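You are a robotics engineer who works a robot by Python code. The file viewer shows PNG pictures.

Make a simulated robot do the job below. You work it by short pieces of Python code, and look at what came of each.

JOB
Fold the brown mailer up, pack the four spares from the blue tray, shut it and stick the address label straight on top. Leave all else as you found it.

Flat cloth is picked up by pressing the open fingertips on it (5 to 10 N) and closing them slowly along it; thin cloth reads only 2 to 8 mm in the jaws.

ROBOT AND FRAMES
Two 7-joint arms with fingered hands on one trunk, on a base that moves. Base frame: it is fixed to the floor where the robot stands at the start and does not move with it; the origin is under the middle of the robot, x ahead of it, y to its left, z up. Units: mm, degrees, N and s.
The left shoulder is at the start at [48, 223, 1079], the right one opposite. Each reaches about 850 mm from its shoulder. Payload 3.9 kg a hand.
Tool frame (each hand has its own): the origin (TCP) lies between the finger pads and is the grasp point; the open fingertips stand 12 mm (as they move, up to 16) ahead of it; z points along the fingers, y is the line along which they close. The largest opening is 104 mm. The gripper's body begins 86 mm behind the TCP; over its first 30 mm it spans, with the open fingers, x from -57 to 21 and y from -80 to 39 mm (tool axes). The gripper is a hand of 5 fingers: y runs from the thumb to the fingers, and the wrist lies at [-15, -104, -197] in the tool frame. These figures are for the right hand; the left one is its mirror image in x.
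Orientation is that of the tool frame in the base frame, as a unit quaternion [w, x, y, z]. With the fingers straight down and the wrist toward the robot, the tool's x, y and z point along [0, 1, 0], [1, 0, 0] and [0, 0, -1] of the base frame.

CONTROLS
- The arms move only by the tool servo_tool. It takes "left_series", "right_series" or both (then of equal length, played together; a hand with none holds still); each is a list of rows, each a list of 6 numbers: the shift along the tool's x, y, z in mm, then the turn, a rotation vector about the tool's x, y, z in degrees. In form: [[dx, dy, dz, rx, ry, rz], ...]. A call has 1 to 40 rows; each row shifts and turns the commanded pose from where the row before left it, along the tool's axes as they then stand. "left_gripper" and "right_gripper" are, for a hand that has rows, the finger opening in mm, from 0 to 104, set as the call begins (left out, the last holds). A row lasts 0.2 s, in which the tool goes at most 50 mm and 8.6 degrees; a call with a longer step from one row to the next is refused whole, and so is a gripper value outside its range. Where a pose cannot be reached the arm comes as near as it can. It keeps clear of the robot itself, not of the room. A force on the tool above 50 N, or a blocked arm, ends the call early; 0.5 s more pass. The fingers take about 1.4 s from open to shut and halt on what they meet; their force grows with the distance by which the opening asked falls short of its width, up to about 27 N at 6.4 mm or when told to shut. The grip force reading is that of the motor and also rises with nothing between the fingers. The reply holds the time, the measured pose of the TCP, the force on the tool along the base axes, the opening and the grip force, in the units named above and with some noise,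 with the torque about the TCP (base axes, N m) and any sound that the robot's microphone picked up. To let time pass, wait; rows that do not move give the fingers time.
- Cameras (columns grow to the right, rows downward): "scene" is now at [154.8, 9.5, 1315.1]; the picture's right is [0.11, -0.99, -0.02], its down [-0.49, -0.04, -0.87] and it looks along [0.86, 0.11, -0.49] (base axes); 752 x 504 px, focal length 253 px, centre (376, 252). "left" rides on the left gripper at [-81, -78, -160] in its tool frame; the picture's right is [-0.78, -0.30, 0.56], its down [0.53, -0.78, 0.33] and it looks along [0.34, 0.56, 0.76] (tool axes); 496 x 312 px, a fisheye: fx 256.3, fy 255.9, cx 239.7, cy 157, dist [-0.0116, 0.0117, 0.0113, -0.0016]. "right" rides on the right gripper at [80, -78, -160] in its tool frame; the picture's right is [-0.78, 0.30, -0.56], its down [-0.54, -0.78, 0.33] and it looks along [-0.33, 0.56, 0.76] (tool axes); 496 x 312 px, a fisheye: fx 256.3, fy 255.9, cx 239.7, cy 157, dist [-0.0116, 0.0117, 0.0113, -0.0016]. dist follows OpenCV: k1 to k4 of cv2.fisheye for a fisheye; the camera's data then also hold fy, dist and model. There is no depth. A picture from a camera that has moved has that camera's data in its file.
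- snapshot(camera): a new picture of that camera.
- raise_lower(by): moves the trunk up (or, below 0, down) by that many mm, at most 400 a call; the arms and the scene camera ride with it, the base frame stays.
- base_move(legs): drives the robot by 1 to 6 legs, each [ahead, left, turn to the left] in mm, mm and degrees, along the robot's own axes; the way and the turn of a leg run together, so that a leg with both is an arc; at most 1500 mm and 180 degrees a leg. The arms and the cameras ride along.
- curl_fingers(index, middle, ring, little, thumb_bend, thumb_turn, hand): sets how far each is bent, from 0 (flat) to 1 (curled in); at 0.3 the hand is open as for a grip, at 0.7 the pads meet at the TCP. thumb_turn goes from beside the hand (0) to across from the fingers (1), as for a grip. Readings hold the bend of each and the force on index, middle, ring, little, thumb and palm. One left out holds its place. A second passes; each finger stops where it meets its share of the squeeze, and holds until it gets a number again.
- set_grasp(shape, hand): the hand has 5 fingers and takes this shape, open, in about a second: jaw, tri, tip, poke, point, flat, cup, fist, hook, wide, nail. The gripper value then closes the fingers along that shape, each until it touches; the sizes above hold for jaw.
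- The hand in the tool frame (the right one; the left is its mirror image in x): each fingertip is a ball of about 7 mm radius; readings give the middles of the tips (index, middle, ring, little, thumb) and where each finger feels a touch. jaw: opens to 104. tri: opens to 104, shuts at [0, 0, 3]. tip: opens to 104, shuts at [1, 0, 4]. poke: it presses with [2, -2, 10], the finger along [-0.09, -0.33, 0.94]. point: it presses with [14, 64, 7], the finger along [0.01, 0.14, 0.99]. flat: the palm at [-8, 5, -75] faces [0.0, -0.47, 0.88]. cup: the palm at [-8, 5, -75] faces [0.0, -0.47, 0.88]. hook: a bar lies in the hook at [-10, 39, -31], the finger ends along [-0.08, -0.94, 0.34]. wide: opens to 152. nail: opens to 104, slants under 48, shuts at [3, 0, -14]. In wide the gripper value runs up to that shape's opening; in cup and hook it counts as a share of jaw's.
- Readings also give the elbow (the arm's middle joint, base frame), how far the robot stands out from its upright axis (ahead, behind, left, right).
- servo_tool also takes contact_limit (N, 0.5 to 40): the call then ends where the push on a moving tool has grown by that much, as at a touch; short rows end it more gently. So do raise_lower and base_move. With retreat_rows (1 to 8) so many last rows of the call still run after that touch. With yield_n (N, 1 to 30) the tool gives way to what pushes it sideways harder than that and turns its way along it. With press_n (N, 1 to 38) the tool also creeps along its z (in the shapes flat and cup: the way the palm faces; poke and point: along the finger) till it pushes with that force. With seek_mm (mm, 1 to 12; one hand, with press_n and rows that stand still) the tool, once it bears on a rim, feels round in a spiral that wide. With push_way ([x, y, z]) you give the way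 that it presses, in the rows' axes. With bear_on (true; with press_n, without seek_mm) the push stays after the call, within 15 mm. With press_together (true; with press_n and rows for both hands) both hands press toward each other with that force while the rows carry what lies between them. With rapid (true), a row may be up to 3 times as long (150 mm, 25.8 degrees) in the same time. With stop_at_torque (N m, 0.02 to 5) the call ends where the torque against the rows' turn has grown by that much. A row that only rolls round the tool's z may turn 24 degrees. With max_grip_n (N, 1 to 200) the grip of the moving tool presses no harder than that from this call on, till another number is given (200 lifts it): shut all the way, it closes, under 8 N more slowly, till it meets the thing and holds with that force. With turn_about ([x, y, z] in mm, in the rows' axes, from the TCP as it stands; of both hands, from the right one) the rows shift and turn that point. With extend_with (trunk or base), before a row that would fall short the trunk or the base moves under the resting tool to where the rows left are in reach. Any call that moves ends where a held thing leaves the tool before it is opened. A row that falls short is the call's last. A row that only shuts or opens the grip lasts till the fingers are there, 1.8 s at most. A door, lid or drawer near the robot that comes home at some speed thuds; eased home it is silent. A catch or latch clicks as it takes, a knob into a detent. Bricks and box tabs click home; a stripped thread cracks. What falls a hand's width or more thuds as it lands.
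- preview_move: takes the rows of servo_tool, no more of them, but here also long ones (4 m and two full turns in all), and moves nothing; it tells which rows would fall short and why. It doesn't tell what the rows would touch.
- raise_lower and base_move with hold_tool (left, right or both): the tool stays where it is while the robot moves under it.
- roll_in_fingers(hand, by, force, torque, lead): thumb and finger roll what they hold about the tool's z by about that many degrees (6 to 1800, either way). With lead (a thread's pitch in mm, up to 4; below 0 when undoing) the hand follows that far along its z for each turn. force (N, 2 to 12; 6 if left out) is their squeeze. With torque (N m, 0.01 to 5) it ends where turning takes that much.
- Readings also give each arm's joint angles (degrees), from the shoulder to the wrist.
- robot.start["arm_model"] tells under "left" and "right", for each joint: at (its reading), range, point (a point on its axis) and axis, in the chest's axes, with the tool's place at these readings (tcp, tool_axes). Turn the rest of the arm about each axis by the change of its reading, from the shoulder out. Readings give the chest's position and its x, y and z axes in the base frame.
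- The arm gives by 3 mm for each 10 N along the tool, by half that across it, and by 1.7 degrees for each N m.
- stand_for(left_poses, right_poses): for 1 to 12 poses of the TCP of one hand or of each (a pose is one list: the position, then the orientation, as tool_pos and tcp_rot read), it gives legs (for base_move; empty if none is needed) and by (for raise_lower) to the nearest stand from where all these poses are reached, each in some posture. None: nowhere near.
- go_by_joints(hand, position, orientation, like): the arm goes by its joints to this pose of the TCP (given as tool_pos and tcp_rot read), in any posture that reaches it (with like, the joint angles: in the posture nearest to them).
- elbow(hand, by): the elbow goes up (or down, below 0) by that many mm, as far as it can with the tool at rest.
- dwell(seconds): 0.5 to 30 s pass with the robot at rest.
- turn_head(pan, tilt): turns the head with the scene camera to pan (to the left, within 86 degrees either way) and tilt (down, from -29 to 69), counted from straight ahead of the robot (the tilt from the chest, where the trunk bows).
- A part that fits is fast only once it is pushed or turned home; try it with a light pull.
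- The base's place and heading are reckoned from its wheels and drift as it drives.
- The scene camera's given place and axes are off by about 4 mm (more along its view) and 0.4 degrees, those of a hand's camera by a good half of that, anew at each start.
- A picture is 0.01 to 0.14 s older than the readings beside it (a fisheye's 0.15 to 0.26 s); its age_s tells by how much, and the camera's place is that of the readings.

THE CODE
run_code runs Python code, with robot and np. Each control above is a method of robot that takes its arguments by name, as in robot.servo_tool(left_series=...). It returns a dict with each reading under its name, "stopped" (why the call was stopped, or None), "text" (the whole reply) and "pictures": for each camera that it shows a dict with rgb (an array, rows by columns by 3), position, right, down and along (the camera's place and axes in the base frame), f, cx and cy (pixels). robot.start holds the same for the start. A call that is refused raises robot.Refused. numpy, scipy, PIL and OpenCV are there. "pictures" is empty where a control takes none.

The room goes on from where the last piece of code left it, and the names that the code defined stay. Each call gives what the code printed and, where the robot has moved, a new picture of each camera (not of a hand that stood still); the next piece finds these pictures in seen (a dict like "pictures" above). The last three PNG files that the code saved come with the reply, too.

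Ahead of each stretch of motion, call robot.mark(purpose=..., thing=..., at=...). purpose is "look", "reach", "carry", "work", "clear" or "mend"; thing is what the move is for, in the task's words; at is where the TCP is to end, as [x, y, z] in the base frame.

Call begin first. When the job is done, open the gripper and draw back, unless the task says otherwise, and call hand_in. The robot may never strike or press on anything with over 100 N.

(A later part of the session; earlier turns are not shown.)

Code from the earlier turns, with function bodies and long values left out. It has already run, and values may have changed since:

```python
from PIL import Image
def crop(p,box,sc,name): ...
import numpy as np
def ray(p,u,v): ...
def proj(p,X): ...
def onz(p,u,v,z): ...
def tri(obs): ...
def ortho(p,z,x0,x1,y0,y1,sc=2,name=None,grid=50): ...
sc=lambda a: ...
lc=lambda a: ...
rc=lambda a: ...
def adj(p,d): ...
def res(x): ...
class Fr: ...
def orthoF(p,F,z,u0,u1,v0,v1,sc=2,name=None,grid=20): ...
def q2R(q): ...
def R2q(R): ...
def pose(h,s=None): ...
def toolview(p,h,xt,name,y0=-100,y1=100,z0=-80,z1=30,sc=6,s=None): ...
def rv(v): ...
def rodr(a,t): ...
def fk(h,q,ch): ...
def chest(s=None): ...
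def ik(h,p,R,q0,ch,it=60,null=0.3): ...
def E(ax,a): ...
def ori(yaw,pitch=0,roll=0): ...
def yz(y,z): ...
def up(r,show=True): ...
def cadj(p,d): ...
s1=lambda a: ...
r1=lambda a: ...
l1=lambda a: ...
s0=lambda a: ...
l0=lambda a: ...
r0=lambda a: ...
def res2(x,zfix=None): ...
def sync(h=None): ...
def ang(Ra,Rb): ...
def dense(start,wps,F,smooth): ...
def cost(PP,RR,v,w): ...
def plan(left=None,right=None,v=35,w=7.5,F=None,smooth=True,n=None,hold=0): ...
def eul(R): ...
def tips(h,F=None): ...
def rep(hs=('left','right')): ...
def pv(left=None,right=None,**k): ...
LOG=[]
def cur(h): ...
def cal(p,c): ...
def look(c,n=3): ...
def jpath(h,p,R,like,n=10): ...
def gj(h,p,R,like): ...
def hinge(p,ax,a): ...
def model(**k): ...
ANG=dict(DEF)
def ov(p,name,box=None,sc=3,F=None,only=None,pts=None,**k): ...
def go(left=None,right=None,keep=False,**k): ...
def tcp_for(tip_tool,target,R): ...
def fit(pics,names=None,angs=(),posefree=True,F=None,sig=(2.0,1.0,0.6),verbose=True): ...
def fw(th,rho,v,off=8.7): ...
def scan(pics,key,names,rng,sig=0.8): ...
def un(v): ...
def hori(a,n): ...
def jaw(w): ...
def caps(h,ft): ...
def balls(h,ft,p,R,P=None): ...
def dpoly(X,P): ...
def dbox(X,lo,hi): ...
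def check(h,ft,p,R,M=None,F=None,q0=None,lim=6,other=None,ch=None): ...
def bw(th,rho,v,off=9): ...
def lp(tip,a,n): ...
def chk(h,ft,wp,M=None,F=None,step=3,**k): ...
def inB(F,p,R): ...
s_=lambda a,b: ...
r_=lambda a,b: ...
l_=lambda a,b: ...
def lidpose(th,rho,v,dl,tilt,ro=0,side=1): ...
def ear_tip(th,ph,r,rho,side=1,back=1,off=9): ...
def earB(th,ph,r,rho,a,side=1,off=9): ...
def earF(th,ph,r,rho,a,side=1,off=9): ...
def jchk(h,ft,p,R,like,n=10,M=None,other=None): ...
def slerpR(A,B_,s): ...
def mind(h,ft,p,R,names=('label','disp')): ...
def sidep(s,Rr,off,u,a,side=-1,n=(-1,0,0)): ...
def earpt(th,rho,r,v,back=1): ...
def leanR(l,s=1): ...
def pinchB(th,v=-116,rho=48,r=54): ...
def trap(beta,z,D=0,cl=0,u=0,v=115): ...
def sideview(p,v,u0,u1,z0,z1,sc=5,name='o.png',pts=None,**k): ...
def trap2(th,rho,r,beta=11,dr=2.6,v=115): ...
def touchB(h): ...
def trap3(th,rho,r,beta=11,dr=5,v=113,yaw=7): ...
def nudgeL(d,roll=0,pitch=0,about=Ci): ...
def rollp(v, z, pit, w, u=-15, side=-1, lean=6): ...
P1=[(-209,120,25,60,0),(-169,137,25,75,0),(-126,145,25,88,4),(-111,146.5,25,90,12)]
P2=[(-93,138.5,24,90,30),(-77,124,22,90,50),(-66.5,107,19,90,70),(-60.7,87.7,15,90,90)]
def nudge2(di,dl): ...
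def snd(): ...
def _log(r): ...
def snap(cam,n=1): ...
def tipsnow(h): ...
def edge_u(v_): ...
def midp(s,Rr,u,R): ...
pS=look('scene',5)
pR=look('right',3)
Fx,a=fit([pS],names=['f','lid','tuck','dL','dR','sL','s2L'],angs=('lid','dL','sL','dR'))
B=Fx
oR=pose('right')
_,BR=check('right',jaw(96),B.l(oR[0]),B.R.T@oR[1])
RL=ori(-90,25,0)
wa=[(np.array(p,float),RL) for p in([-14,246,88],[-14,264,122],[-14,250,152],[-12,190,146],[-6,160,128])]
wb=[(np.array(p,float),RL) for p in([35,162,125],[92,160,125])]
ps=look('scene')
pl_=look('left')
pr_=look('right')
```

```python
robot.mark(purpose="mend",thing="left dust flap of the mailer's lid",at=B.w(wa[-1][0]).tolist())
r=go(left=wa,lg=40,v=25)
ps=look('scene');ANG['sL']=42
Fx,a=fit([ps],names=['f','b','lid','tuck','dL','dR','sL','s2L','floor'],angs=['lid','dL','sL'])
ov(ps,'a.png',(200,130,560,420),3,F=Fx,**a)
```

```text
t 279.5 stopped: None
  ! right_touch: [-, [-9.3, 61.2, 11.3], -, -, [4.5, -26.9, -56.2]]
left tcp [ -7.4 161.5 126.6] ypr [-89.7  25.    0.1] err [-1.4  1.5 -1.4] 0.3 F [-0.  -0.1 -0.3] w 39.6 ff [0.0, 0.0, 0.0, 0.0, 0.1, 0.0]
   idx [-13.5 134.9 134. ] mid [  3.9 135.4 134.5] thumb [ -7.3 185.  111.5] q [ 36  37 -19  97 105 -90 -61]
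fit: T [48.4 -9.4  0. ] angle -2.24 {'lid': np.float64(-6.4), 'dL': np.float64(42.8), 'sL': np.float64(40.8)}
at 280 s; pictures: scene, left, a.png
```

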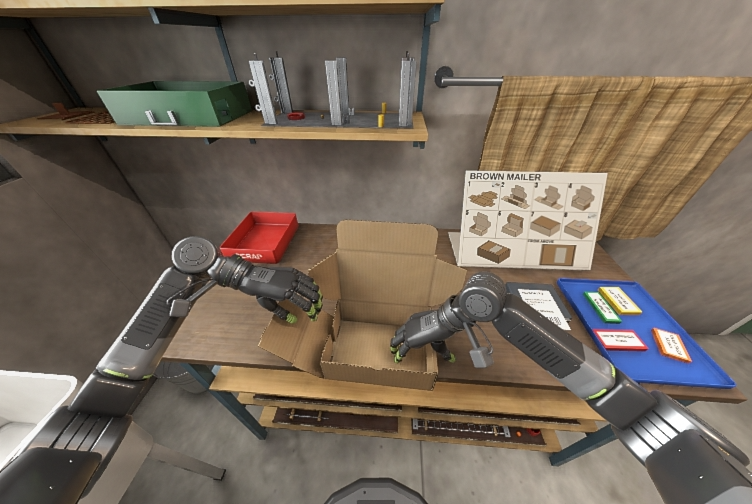

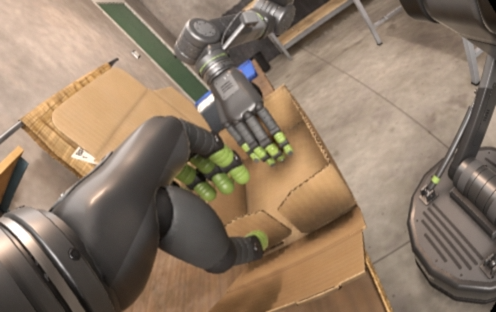

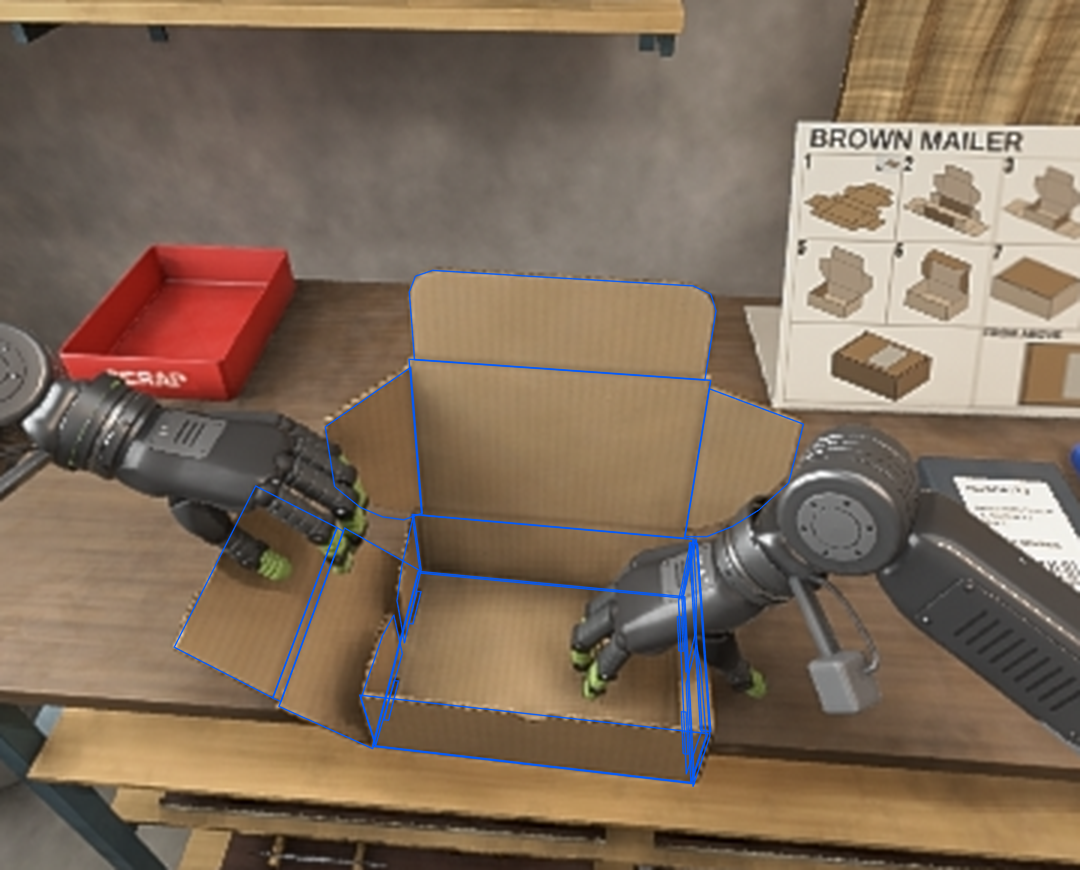

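```python
r=go(left=[wb[0],(np.array([60,161,125.]),wb[0][1])],v=12)
print(touchB('left'))
ps=look('scene');ANG['dL']=10;ANG['lid']=-12
Fx,a=fit([ps],names=['f','b','lid','tuck','dL','dR','sL','s2L','floor'],angs=['lid','dL'],sig=(3,2,1,.6))
ov(ps,'a.png',(200,130,560,420),3,F=Fx,**a)
```

```text
t 281.2 stopped: None
  ! left_touch: [-, -, -, [50.5, 32.2, -25.7], -]
  ! right_touch: [-, [-7.6, 63.5, 11.4], -, -, [4.2, -25.8, -55.8]]
left tcp [ 61.3 158.6 125.8] ypr [-89.8  25.1   0.1] err [ 1.3 -2.4  0.8] 0.2 F [-2.   0.8 -1.1] w 39.7 ff [0.0, 0.0, 0.1, 1.5, 0.1, 0.1]
   idx [ 55.1 132.  133.3] mid [ 72.5 132.5 133.7] thumb [ 61.4 182.  110.6] q [ 47  30 -24  79 102 -93 -67]
[None, None, None, [111.7, 140.4, 162.8], None]
fit: T [51.1 -8.9  0. ] angle -3.34 {'lid': np.float64(-12.6), 'dL': np.float64(16.6)}
at 281 s; pictures: scene, left, a.png
```

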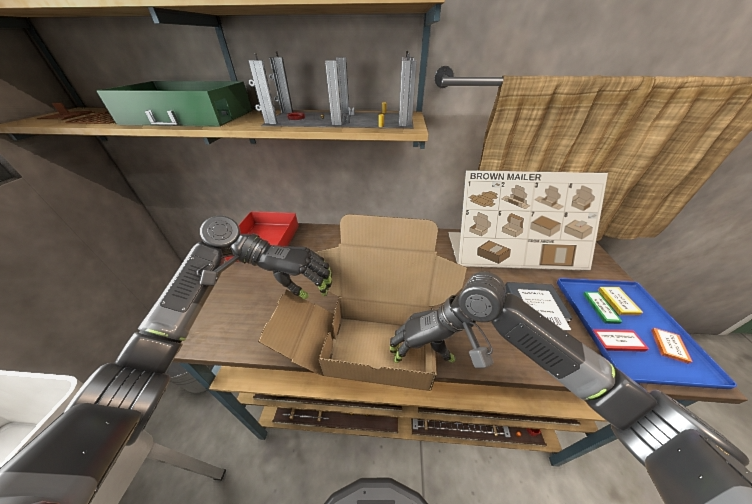

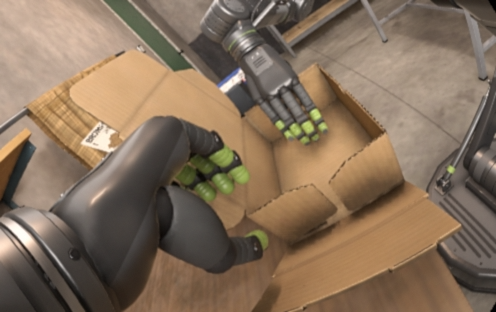

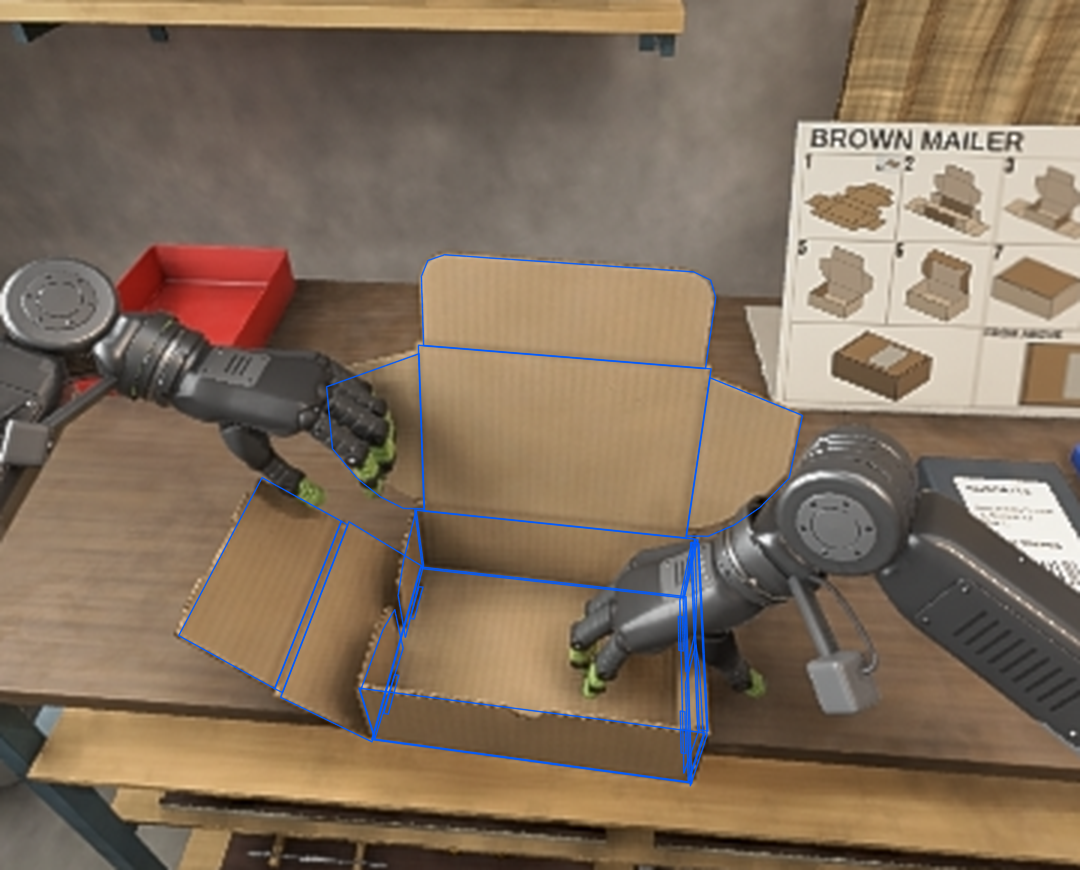

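```python
R_=wb[0][1]
r=go(left=[(np.array([84,160,124.]),R_)],v=8)
print(touchB('left'))
ps=look('scene');crop_=Image.fromarray(ps['rgb']).crop((200,130,560,420)).resize((1080,870),Image.LANCZOS);crop_.save('b.png')
r=go(left=[(np.array([10,168,135.]),R_)],v=30)
ps=look('scene');ANG['dL']=0;ANG['lid']=-10
Fx,a=fit([ps],names=['f','b','lid','tuck','dL','dR','sL','s2L','floor'],angs=['lid','dL'],sig=(3,2,1,.6))
ov(ps,'a.png',(200,130,560,420),3,F=Fx,**a)
```

```text
t 282.4 stopped: None
  ! left_touch: [-, -, -, [44.9, 32.9, -4.9], -]
  ! right_touch: [-, [-8.3, 62.5, 11.6], -, -, [3.8, -26.0, -55.6]]
left tcp [ 83.  161.8 123.3] ypr [-90.5  25.1  -0.3] err [-1.   1.8 -0.7] 0.6 F [-1.7  1.1  1. ] w 39.7 ff [0.0, 0.0, 0.0, 2.1, 0.0, 0.0]
   idx [ 76.6 135.3 130.8] mid [ 94.  135.6 131.1] thumb [ 83.4 185.3 108.1] q [ 51  27 -25  71 101 -95 -70]
[None, None, None, [127.8, 133.7, 141.4], None]
t 283.5 stopped: None
  ! right_touch: [-, [-7.7, 63.0, 9.7], -, -, [4.1, -27.4, -55.7]]
left tcp [ 12.3 169.7 135.4] ypr [-89.6  25.    0.1] err [2.3 1.7 0.4] 0.4 F [-0.7 -0.2  1.2] w 39.7 ff [0.0, 0.0, 0.0, 0.0, 0.1, 0.0]
   idx [  6.3 143.1 142.8] mid [ 23.7 143.6 143.3] thumb [ 12.4 193.2 120.3] q [ 40  36 -19  92 105 -92 -61]
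fit: T [51.3 -7.8  0. ] angle -3.57 {'lid': np.float64(-7.0), 'dL': np.float64(-8.7)}
at 284 s; pictures: scene, left, b.png, a.png
```

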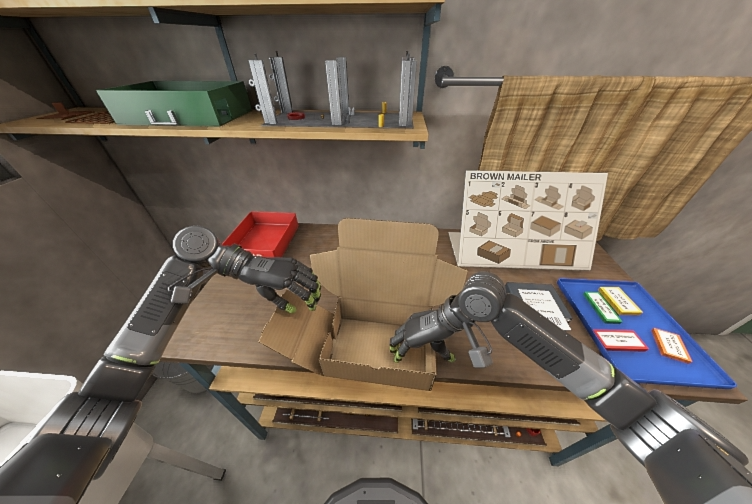

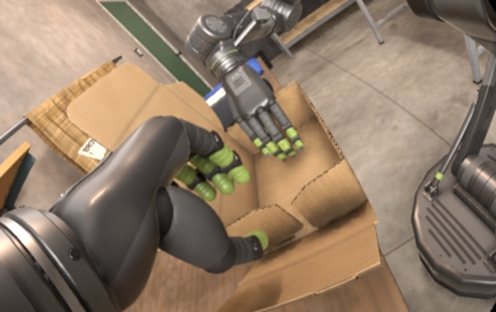

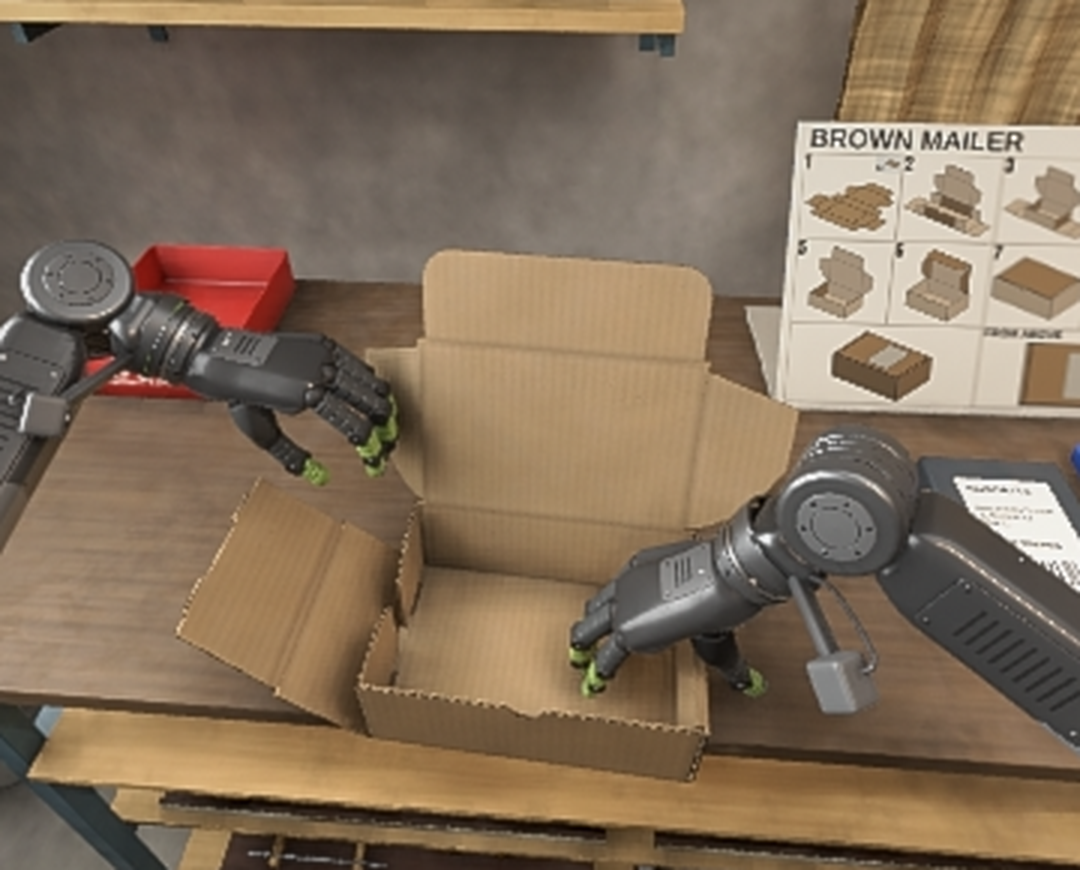

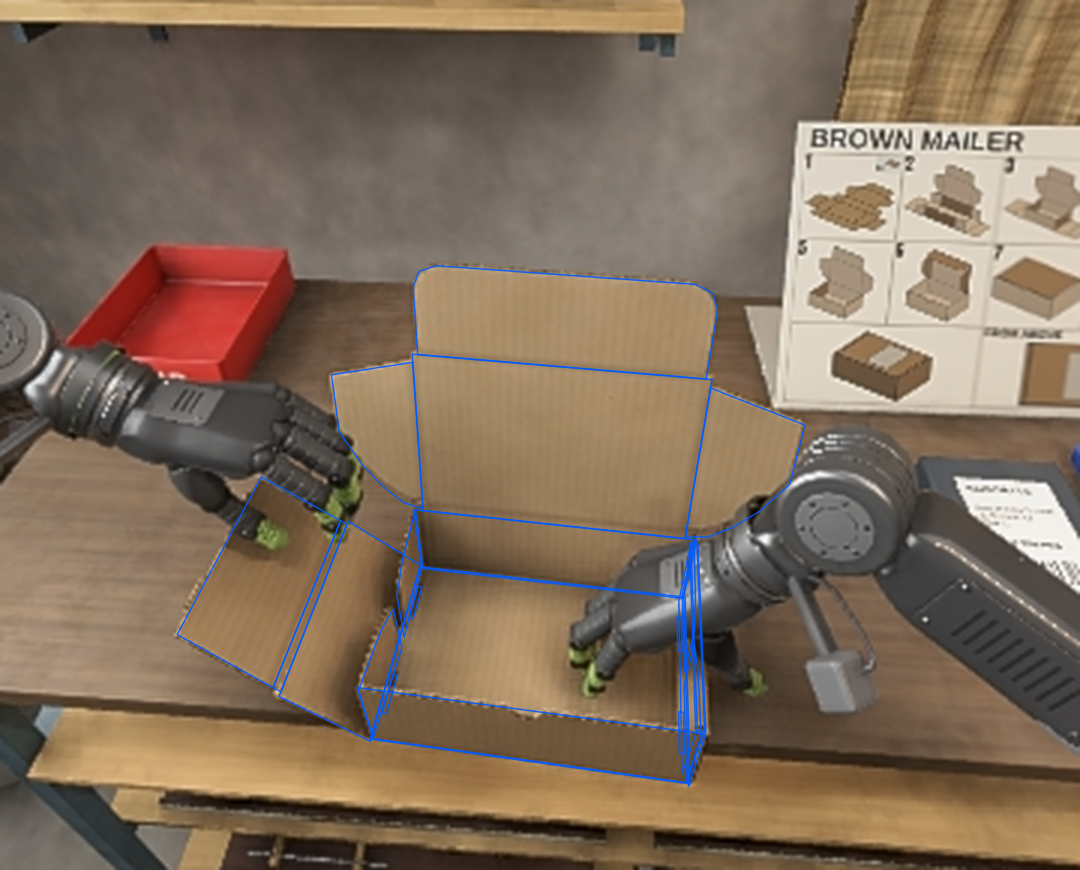

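```python
B=Fx;ANG.update(a)
print(LOG[-1].keys())
for r in LOG[-30:]:
    try:
        print(round(r['time'],1),'R',np.round(B.l(np.array(r['right_tool_pos'])),0),r['right_opening'],np.round(r['right_force'],0),'| L',np.round(B.l(np.array(r['left_tool_pos'])),0),r['left_opening'],np.round(r['left_force'],0))
    except Exception as e: print(e);break
```

```text
dict_keys(['stopped', 'text', 'time_s', 'left_tool_pos', 'left_tcp_rot', 'left_wrist_force', 'left_torque', 'left_gripper_width', 'left_finger_force', 'left_shape', 'left_bend', 'left_finger forces', 'left_fingertips', 'left_joint angles', 'left_elbow', 'right_tool_pos', 'right_tcp_rot', 'right_wrist_force', 'right_still pressing with', 'right_torque', 'right_gripper_width', 'right_finger_force', 'right_shape', 'right_bend', 'right_finger forces', 'right_fingertips', 'right_touch', 'right_joint angles', 'right_elbow', "left joints allow a turn about the tool's z of", 'trunk travel left (down, up)', 'robot x, y, heading', 'stands out', 'chest position', 'chest axes', 'head pan, tilt', 'pictures'])
'time'
at 284 s; pictures: none, as the robot has not moved
```

```python
for r in LOG[-32:]:
    print(round(r['time_s'],1),'R',np.round(B.l(np.array(r['right_tool_pos'])),0),r['right_gripper_width'],np.round(B.R.T@r['right_wrist_force'],0),'| L',np.round(B.l(np.array(r['left_tool_pos'])),0),r['left_gripper_width'],np.round(B.R.T@r['left_wrist_force'],0))
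print(LOG[-1]['text'])
```

```text
177.2 R [ -96. -134.  170.] 0.2 [-0. -1.  0.] | L [-10.  37.  12.] 74.9 [-0.  0. 14.]
181.9 R [ 103. -133.  139.] 0.2 [0. 0. 0.] | L [-11.  38.  11.] 75.4 [-0. -1. 14.]
184.2 R [  89. -125.   72.] 50.4 [-1. -0.  0.] | L [-11.  38.  11.] 75.4 [-1. -1. 14.]
188.7 R [  26. -119.   53.] 0.1 [2. 0. 3.] | L [-11.  38.  11.] 75.4 [-1. -0. 15.]
191.1 R [  27. -118.   52.] 0.1 [1. 1. 4.] | L [-19.  96. 132.] 77.0 [ 0. -1. -0.]
196.2 R [  26. -118.   52.] 0.1 [1. 1. 2.] | L [-46. 150.  43.] 119.9 [ 0. -1.  0.]
199.5 R [  26. -119.   51.] 0.1 [0. 0. 3.] | L [-25. 151.  24.] 108.0 [ 0. -1.  6.]
201.5 R [  27. -119.   51.] 0.1 [-1.  0.  2.] | L [-53. 143.  43.] 112.3 [-0.  0. -1.]
204.0 R [  26. -119.   51.] 0.1 [-2. -1.  3.] | L [-39. 146.  24.] 98.4 [0. 0. 0.]
207.0 R [  26. -119.   51.] 0.1 [-2. -1.  3.] | L [-32. 144.  12.] 82.5 [ 0.  0. -0.]
214.3 R [  27. -119.   51.] 0.1 [-1. -1.  3.] | L [-15. 140.   7.] 0.0 [-0.  0.  0.]
216.0 R [  27. -119.   51.] 0.1 [-2. -1.  3.] | L [-19. 126.   1.] 96.0 [ 1. -1.  2.]
218.3 R [  27. -119.   51.] 0.1 [0. 0. 3.] | L [ -3. 125.  -6.] 96.0 [0. 0. 1.]
223.4 R [ -15. -296.   86.] 71.5 [-0.  0.  1.] | L [ -4. 126.  -4.] 95.9 [-1.  0.  4.]
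226.6 R [ -15. -297.   86.] 71.5 [-0. -1. -0.] | L [-17. 125.  -2.] 0.0 [ 2.  1. 12.]
228.3 R [ -15. -296.   85.] 71.5 [-0. -1. -0.] | L [ -9. 126.  -5.] 0.0 [-1.  0. 12.]
231.8 R [ -12. -154.  134.] 72.0 [-0. -0.  0.] | L [ -9. 126.  -5.] 95.9 [-2. -1. 13.]
233.8 R [ -16. -111.   79.] 71.5 [ 0. -0.  2.] | L [ -9. 126.  -4.] 0.0 [-1.  1. 12.]
235.6 R [ -18. -108.   56.] 48.5 [-0.  0.  2.] | L [-11. 127.  -6.] 0.0 [-3.  0. 10.]
236.9 R [ -21. -115.   38.] 34.2 [-0.  1.  2.] | L [-10. 127.  -5.] 96.0 [-2.  0. 12.]
240.4 R [ -17. -123.   34.] 20.3 [-3. -2. 10.] | L [ -9. 125.  -6.] 0.1 [-1.  0.  8.]
243.1 R [ -15. -125.   35.] 12.0 [-1. -2. -0.] | L [ -9. 125.  -7.] 95.8 [-2.  1. 11.]
245.4 R [ -14. -125.   34.] 11.9 [-2. -5. 11.] | L [ -9. 125.  -7.] 95.8 [-1.  0.  6.]
247.4 R [ -15. -102.   23.] 102.0 [ 0. -1.  1.] | L [ -9. 126.  -6.] 95.8 [-2. -1. 10.]
250.0 R [ -13. -103.   19.] 101.3 [-1. -4. 13.] | L [-10. 119.   3.] 0.0 [1. 1. 4.]
255.2 R [ -14. -103.   19.] 95.4 [-0. -5. 13.] | L [-182.  302.   37.] 0.0 [ 0. -0.  1.]
259.5 R [-13. -99.  18.] 95.3 [ 0.  3. 12.] | L [-145.  258.  108.] 0.0 [-0.  2. -1.]
266.4 R [ -12. -101.   20.] 95.7 [ 0. -3. 15.] | L [-24. 215.  77.] 95.9 [-0.  3. -1.]
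279.5 R [ -12. -104.   19.] 99.5 [-0. -5. 14.] | L [-13. 160. 127.] 39.6 [-0. -0. -0.]
281.2 R [ -12. -103.   18.] 99.9 [ 1. -3. 13.] | L [ 56. 158. 126.] 39.7 [-2.  1. -1.]
282.4 R [ -12. -102.   19.] 99.9 [ 2. -2. 14.] | L [ 77. 162. 123.] 39.7 [-2.  1.  1.]
283.5 R [ -12. -102.   18.] 99.0 [ 2. -1. 13.] | L [  7. 169. 135.] 39.7 [-1. -0.  1.]
time_s: 283.5
left_tool_pos: [573.2, 215.5, 957.6]
left_tcp_rot: [0.216, 0.976, 0.038, 0.009]
left_wrist_force: [-0.7, -0.3, 1.2]
left_torque: [-0.05, -0.04, 0.01]
left_gripper_width: 39.7
left_finger_force: 0.0
left_shape: jaw
left_bend: [0.54, 0.55, 0.54, 0.54, 0.54, 1.0]
left_finger forces: [0.0, 0.0, 0.0, 0.0, 0.1, 0.0]
left_fingertips: [[-6.2, 27.2, 4.5], [11.2, 27.0, 3.9], [28.7, 28.3, -0.9], [42.9, 30.4, -12.3], [0.2, -27.7, 3.8]]
left_joint angles: [39.5, 35.5, -19.4, 92.0, 104.8, -92.1, -61.3]
left_elbow: [297.7, 417.1, 970.7]
right_tool_pos: [569.2, -56.0, 840.3]
right_tcp_rot: [0.004, -0.041, 0.997, -0.059]
right_wrist_force: [1.6, -0.8, 12.6]
right_still pressing with: 13
right_torque: [0.78, -0.06, -0.14]
right_gripper_width: 99.0
right_finger_force: 0.0
right_shape: jaw
right_bend: [0.31, 0.3, 0.3, 0.31, 0.05, 0.97]
right_finger forces: [0.1, 11.5, 0.0, 0.0, 1.6, 0.0]
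right_fingertips: [[6.3, 58.0, 3.5], [-10.2, 59.6, 3.4], [-27.6, 59.4, -0.3], [-43.1, 55.9, -18.3], [-0.4, -64.5, -1.2]]
right_touch: [-, [-7.7, 63.0, 9.7], -, -, [4.1, -27.4, -55.7]]
right_joint angles: [38.9, 37.7, -45.7, 112.1, 69.3, -81.2, -30.4]
right_elbow: [443.4, -386.0, 972.5]
left joints allow a turn about the tool's z of: [120.0, -210.0]
trunk travel left (down, up): [-291.0, 100.0]
robot x, y, heading: [177.7, -21.8, 11.0]
stands out: [521.0, 373.0, 483.0, 489.0]
chest position: [157.7, -22.6, 1177.0]
chest axes: [[0.9814, 0.1884, -0.0377], [-0.1885, 0.9821, -0.0003], [0.037, 0.0074, 0.9993]]
head pan, tilt: [0.1, 38.0]
at 284 s; pictures: none, as the robot has not moved
```

```python
wr=[(np.array([-8,225,152.]),R_),(np.array([-14,285,135.]),R_),rollp(-256,112,24,70,side=1),rollp(-246,98,25,70,side=1)]
chk('left',jaw(70),wr,step=2,other=BR() if callable(BR) else BR)
w1=[rollp(v,z,p,70,side=1) for v,z,p,s,a_ in P1]
w2=[rollp(v,z,p,70,side=1) for v,z,p,s,a_ in P2]
for p,R in wr+w1+w2: print(np.round(p))
print(pv(left=wr+w1+w2) )
```

```text
[ -8 224 152] q [ 43  45 -24  88 115 -93 -67]  []
   [-14 282 138] q [ 44  52 -27  81 121 -95 -77]  []
   [-14 286  84] q [ 37  52 -27  80 119 -90 -89]  ['m3/s2L -0']
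[ -8. 225. 152.]
[-14. 285. 135.]
[-14. 296.  99.]
[-14. 286.  84.]
[-14. 249. 106.]
[-14. 209. 123.]
[-14. 166. 131.]
[-14. 151. 132.]
[-14. 133. 125.]
[-14. 117. 112.]
[-14. 108.  97.]
[-14. 102.  81.]
[12] every row is in reach
left fingertips at the last pose, as now bent (base frame): [[552.0, 120.0, 906.0], [569.0, 121.0, 908.0], [585.0, 122.0, 914.0], [598.0, 124.0, 928.0], [556.0, 173.0, 894.0]]
{'stopped': None, 'text': 'every row is in reach\nleft fingertips at the last pose, as now bent (base frame): [[552.0, 120.0, 906.0], [569.0, 121.0, 908.0], [585.0, 122.0, 914.0], [598.0, 124.0, 928.0], [556.0, 173.0, 894.0]]', 'every row is in reach': '', 'left fingertips at the last pose, as now bent (base frame)': [[552.0, 120.0, 906.0], [569.0, 121.0, 908.0], [585.0, 122.0, 914.0], [598.0, 124.0, 928.0], [556.0, 173.0, 894.0]], 'pictures': {}}
at 284 s; pictures: scene
```

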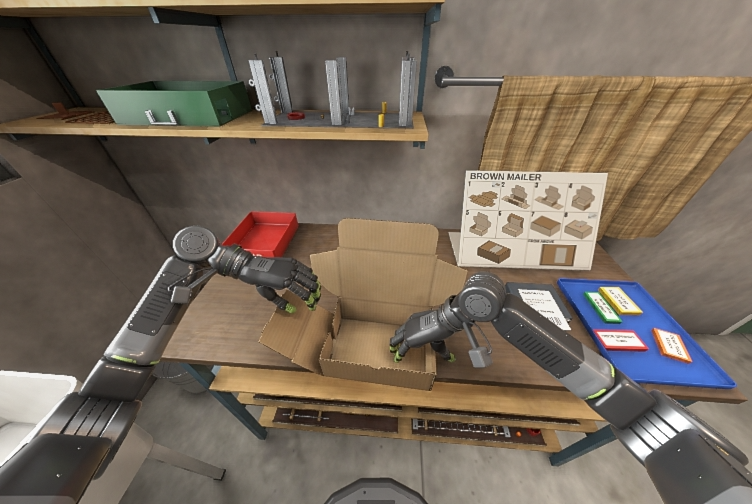

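```python
robot.mark(purpose="reach",thing="left roll flap of the mailer",at=B.w(wr[-1][0]).tolist())
r=go(left=wr,lg=70,v=28)
robot.mark(purpose="work",thing="left side wall and roll flap of the mailer",at=B.w(w1[-1][0]).tolist())
r=go(left=w1[:3],v=14,w=4)
print(touchB('left'))
ps=look('scene');ANG.update(sL=86,s1L=2,s2L=2)
Fx,a=fit([ps],names=['f','b','lid','tuck','dL','dR','sL','s2L','floor'],angs=['lid','dL','sL'],sig=(2,1,.6))
ov(ps,'a.png',(200,130,560,420),3,F=Fx,**a)
```

```text
t 285.5 stopped: None
  ! left_touch: [-, [11.2, 54.3, -0.8], -, -, -]
  ! right_touch: [-, [-6.8, 62.4, 11.5], -, -, [3.4, -26.7, -55.6]]
left tcp [-15.3 283.4  84.2] ypr [-89.8  24.9   6. ] err [-1.7 -2.4  0.2] 0.2 F [0.8 1.3 1.1] w 69.3 ff [0.0, 1.9, 0.0, 0.1, 0.1, 0.1]
   idx [-22.9 243.8  97.3] mid [ -5.6 244.3  98.8] thumb [-12.7 321.6  63.4] q [ 32  44 -12  81 109 -99 -84]
t 288.2 stopped: None
  ! left_touch: [-, [10.3, 60.2, -4.6], -, -, -]
  ! right_touch: [-, [-7.0, 62.2, 10.7], -, -, [4.3, -26.7, -56.2]]
left tcp [-14.5 164.  129.6] ypr [-90.1  24.8   6. ] err [-1.  -1.8 -1.4] 0.2 F [0.  0.7 0.5] w 69.3 ff [0.0, 0.5, 0.0, 0.0, 0.1, 0.0]
   idx [-22.3 124.4 142.6] mid [ -4.5 124.4 144.3] thumb [-11.8 202.3 108.9] q [ 34  37 -17  99 104 -89 -65]
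[None, [-7.4, 111.3, 160.0], None, None, None]
fit: T [51.2 -7.7  0. ] angle -3.69 {'lid': np.float64(-6.8), 'dL': np.float64(-8.3), 'sL': np.float64(94.0)}
at 288 s; pictures: scene, left, a.png
```

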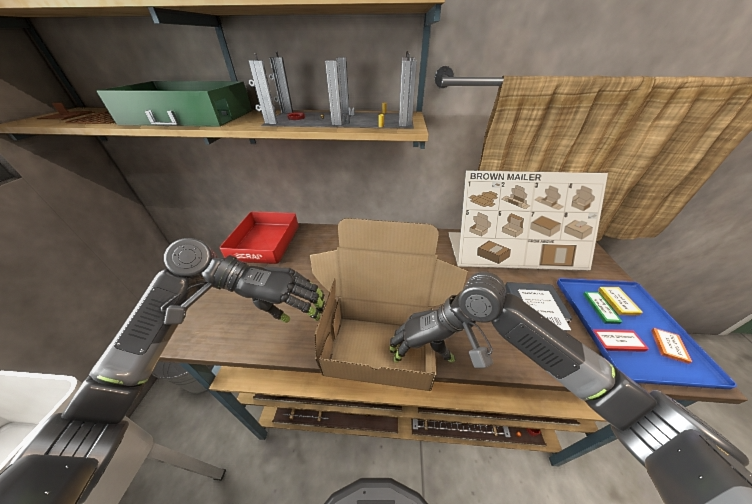

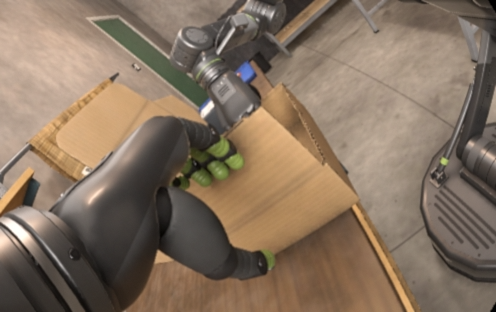

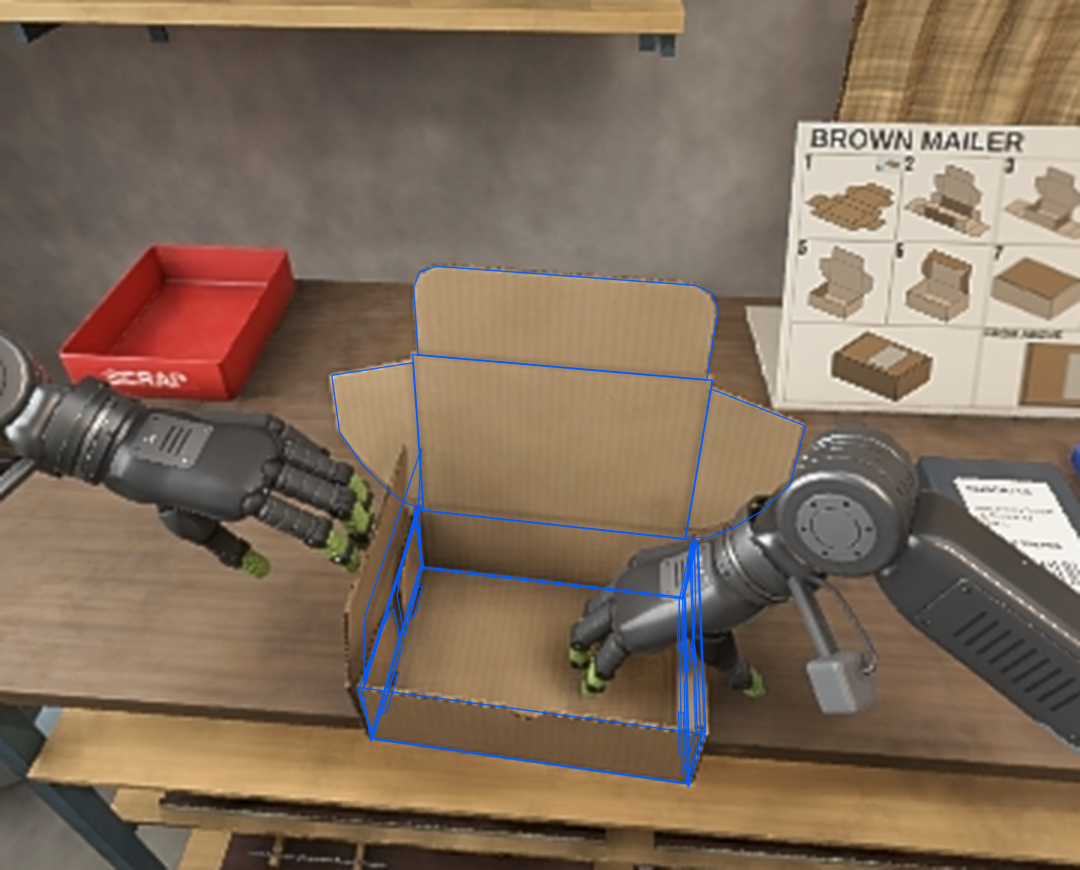

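```python
r=go(left=w1[3:]+w2,v=9,w=3)
print(touchB('left'))
ps=look('scene');ANG.update(sL=90,s1L=45,s2L=45)
Fx,a=fit([ps],names=['f','b','lid','tuck','dL','dR','s2L','floor'],angs=['lid',('s1L','s2L')],sig=(2,1,.6))
ov(ps,'a.png',(280,220,480,400),5,F=Fx,**a)
pr_=look('right');Image.fromarray(pr_['rgb']).resize((992,624),Image.LANCZOS).save('c.png')
```

```text
t 290.7 stopped: None
  ! left_touch: [[-10.0, 46.2, 10.6], -, -, -, -]
  ! right_touch: [-, [-7.7, 62.0, 11.6], -, -, [3.9, -27.1, -56.1]]
left tcp [-13.2 104.5  82.2] ypr [-90.   15.6   6.1] err [1.1 2.2 1.5] 0.6 F [-0.9 -0.4  1.4] w 69.3 ff [2.0, 0.0, 0.1, 0.1, 0.0, 0.0]
   idx [-19.7  62.3  89.9] mid [-2.9 62.3 90.5] thumb [-11.1 145.7  67.8] q [ 34  33 -27 104  90 -84 -58]
[[-23.4, 57.2, 83.3], None, None, None, None]
fit: T [51.4 -7.4  0. ] angle -3.79 {'lid': np.float64(-6.8), 's1L': np.float64(43.1)}
at 292 s; pictures: scene, left, a.png, c.png
```

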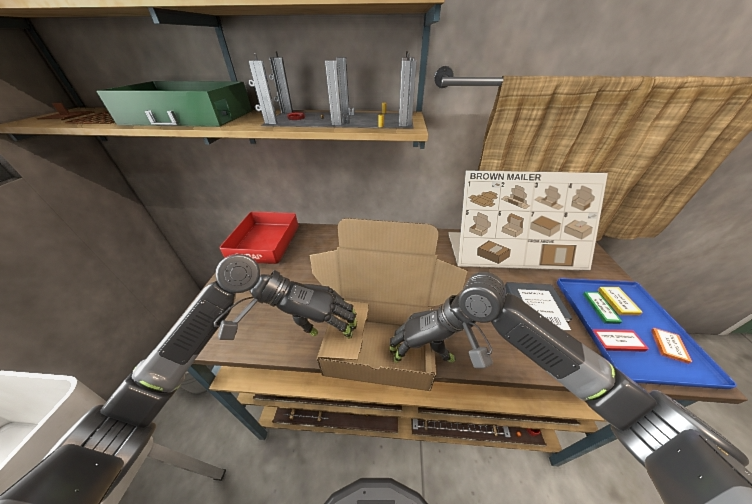

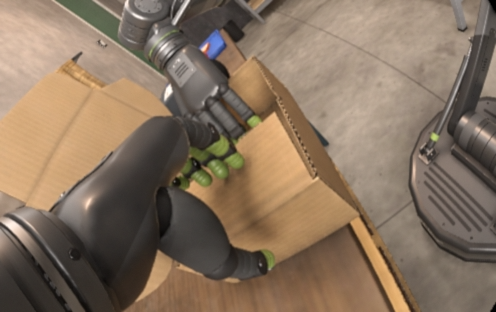

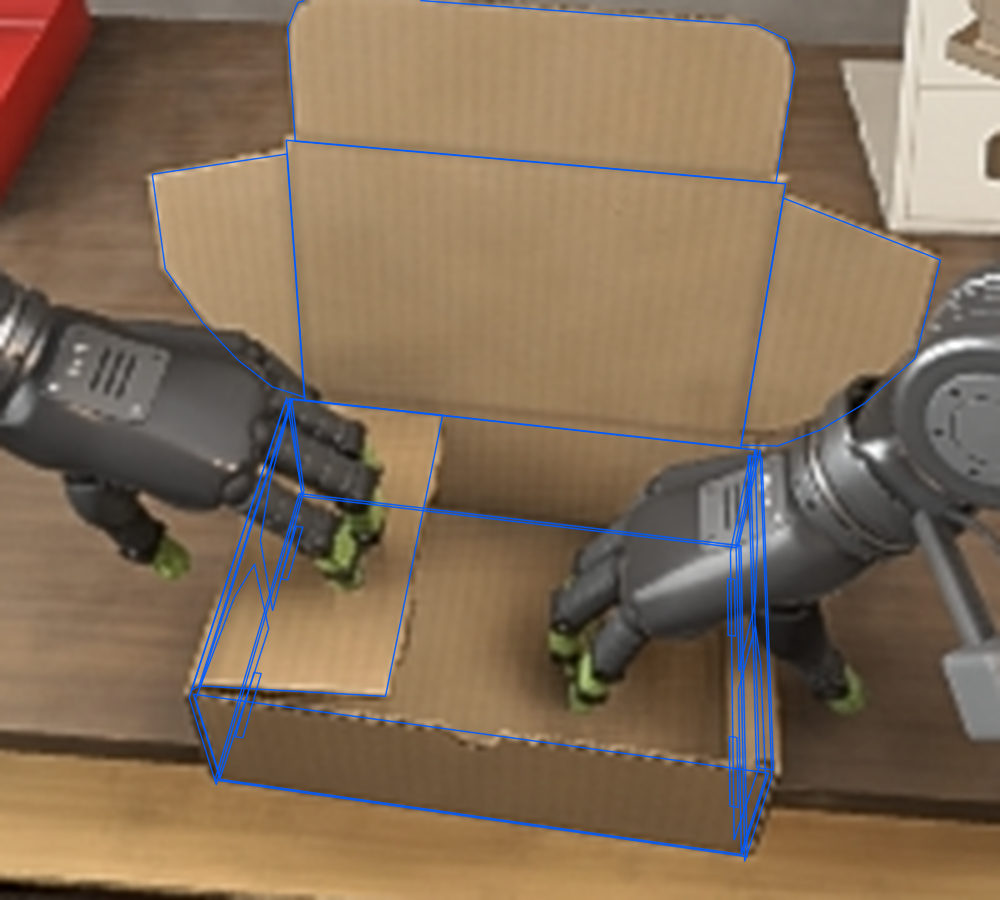

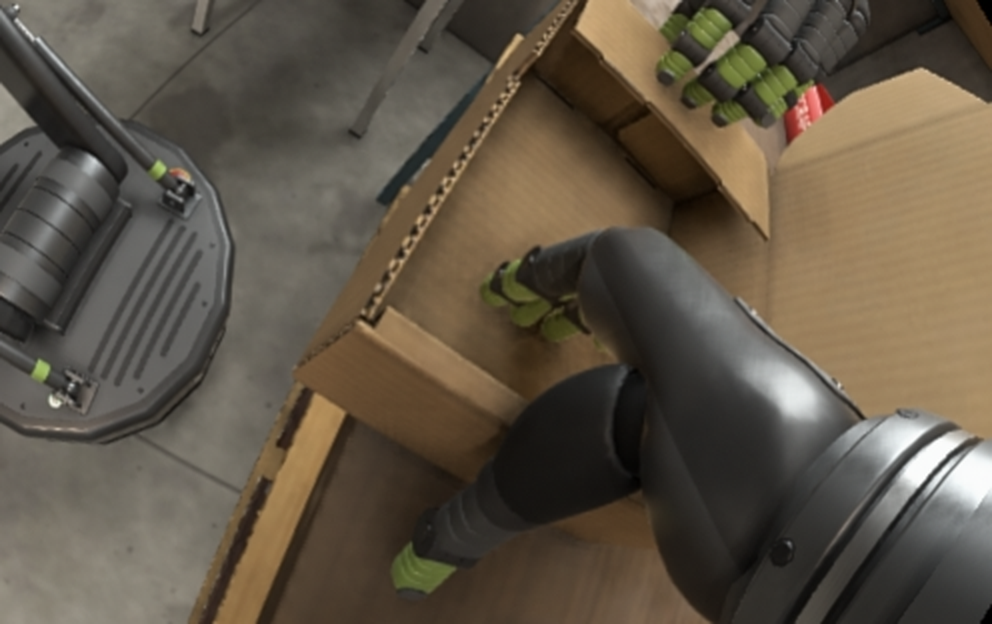

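```python
B=Fx
w3=[rollp(-65,69,9,48,side=1),rollp(-66,52,2,48,side=1)]
w4=[rollp(-79,39,-2,24,side=1),rollp(-89.5,32,-3,24,side=1)]
print([np.round(p) for p,R in w3+w4])
r=go(left=w3,lg=48,v=7,w=3)
print(touchB('left'))
r=go(left=w4,lg=24,v=6,w=2)
print(touchB('left'),snd())
ps=look('scene');ANG.update(sL=90,s1L=80,s2L=80)
ov(ps,'a.png',(280,220,480,400),5,only=['floor','lid'])
pr_=look('right');Image.fromarray(pr_['rgb']).resize((992,624),Image.LANCZOS).save('c.png')
```

```text
[array([-15.,  96.,  68.]), array([-15.,  97.,  55.]), array([-15.,  98.,  44.]), array([-16., 108.,  37.])]
t 293.2 stopped: None
  ! left_touch: [[-6.3, 29.5, 8.3], [7.4, 30.5, 11.7], -, -, -]
  ! right_touch: [-, [-7.1, 62.9, 12.2], -, -, [4.2, -25.7, -56.3]]
left tcp [-14.4  96.1  55.8] ypr [-90.4   1.7   6.2] err [ 0.9 -1.   0.9] 0.5 F [ 0.9 -1.   1.8] w 50.4 ff [0.4, 1.3, 0.0, 0.0, 0.0, 0.0]
   idx [-21.9  63.   51.9] mid [-3.1 64.  53.8] thumb [-13.8 129.5  52. ] q [ 38  31 -36 107  77 -87 -51]
[[-20.1, 66.4, 47.8], [-6.1, 65.2, 45.9], None, None, None]
t 295.6 stopped: None
  ! left_touch: [[-7.3, 15.3, 4.5], [11.1, 13.9, 5.0], -, -, [0.7, -10.0, 0.9]]
  ! right_touch: [-, [-7.0, 62.3, 11.3], -, -, [5.2, -25.8, -56.1]]
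left tcp [-16.4 107.7  35.9] ypr [-89.9  -3.1   5.9] err [-0.9 -0.6 -1.1] 0.2 F [1.  3.1 3.1] w 25.2 ff [5.8, 2.7, 0.0, 0.0, 11.0, 0.0]
   idx [-20.4  89.2  30.5] mid [-5.2 89.  32.7] thumb [-15.8 122.3  35.2] q [ 38  32 -38 107  72 -87 -50]
[[-23.1, 92.7, 29.9], [-4.8, 94.1, 31.3], None, None, [-15.7, 117.7, 35.6]] []
at 296 s; pictures: scene, left, a.png, c.png
```

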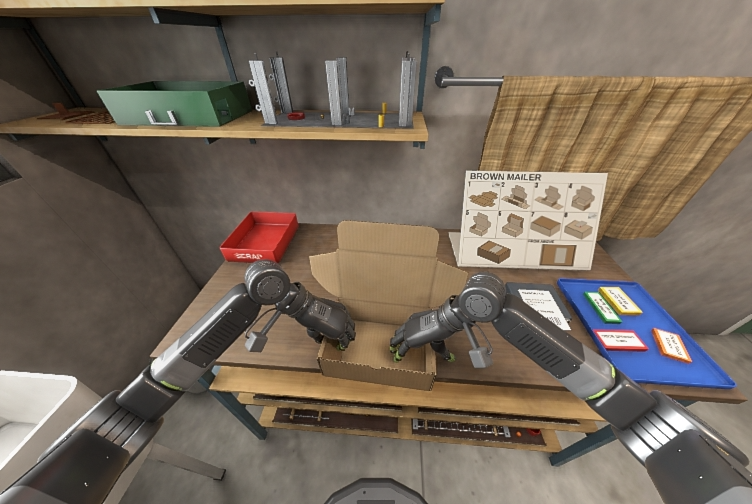

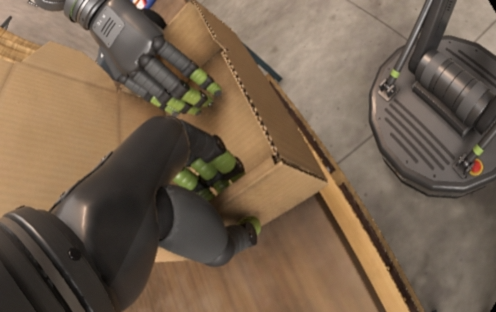

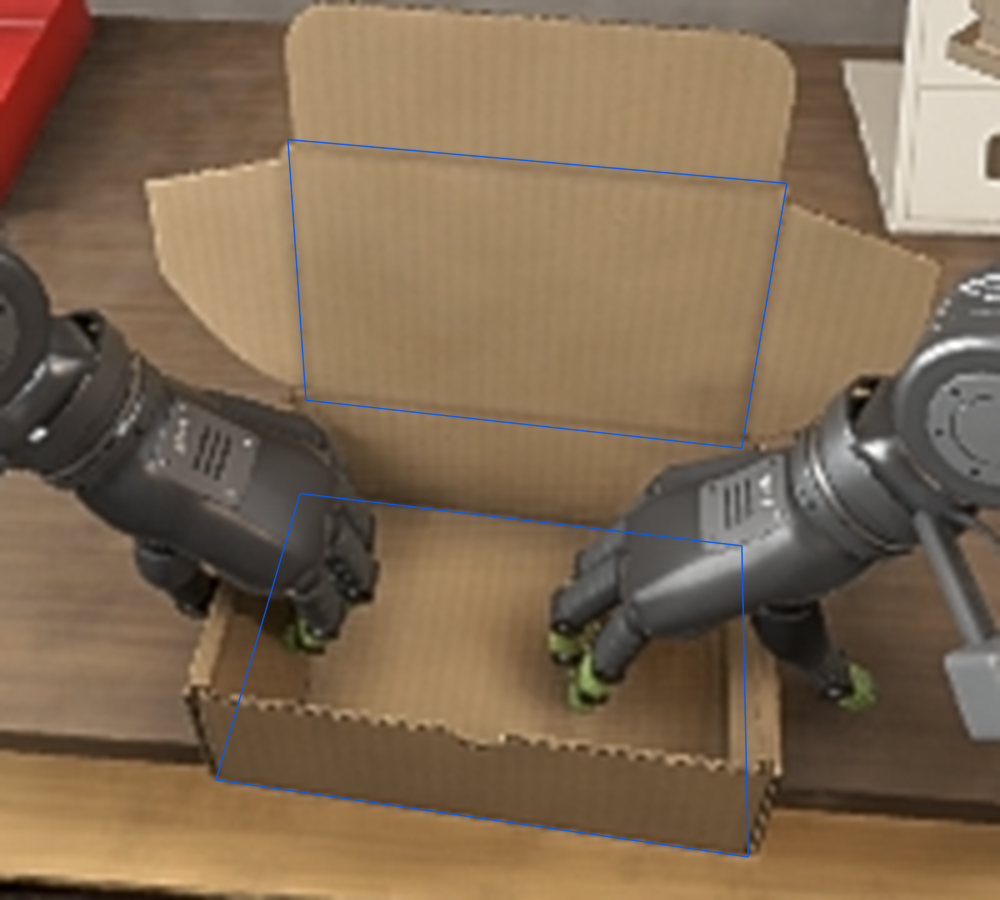

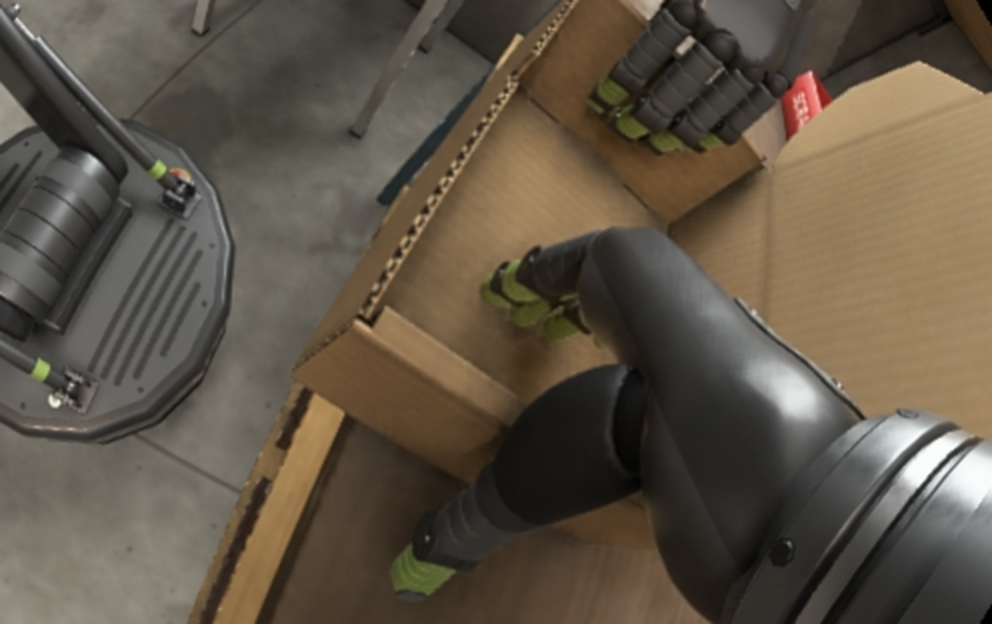

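```python
r=go(left=[(np.array([-16,114.5,38.]),w4[-1][1])],lg=0,v=2,hold=7)
print(touchB('left'),snd())
ps=look('scene')
ov(ps,'a.png',(280,220,480,400),5,only=['floor','lid'])
pr_=look('right');Image.fromarray(pr_['rgb']).crop((220,0,420,140)).resize((1000,700),Image.LANCZOS).save('c.png')
```

```text
t 298.2 stopped: None
  ! left_mean force: [-0.88, 1.83, -0.04]
  ! left_touch: [[-5.1, 6.1, 3.3], [10.4, 5.7, 3.0], [27.2, 6.3, -1.2], [43.3, 5.0, -11.9], [0.2, -2.5, 0.3]]
  ! right_mean force: [1.19, -1.61, 13.39]
  ! right_touch: [-, [-6.7, 60.7, 11.0], -, -, [4.4, -26.9, -55.9]]
left tcp [-17.1 115.   37.7] ypr [-90.   -3.    5.8] err [-1.1  0.5 -0.3] 0.2 F [-0.8  2.5 -0.8] w 8.7 ff [10.9, 6.3, 1.0, 1.0, 21.0, 0.1]
   idx [-21.  104.   33.5] mid [ -7.1 104.3  34.8] thumb [-17.3 122.6  35.7] q [ 38  33 -38 108  73 -87 -50]
[[-21.8, 109.1, 33.6], [-6.4, 109.5, 35.5], [9.9, 108.7, 41.3], [24.8, 109.4, 53.6], [-16.9, 117.6, 37.6]] []
at 298 s; pictures: scene, left, a.png, c.png
```

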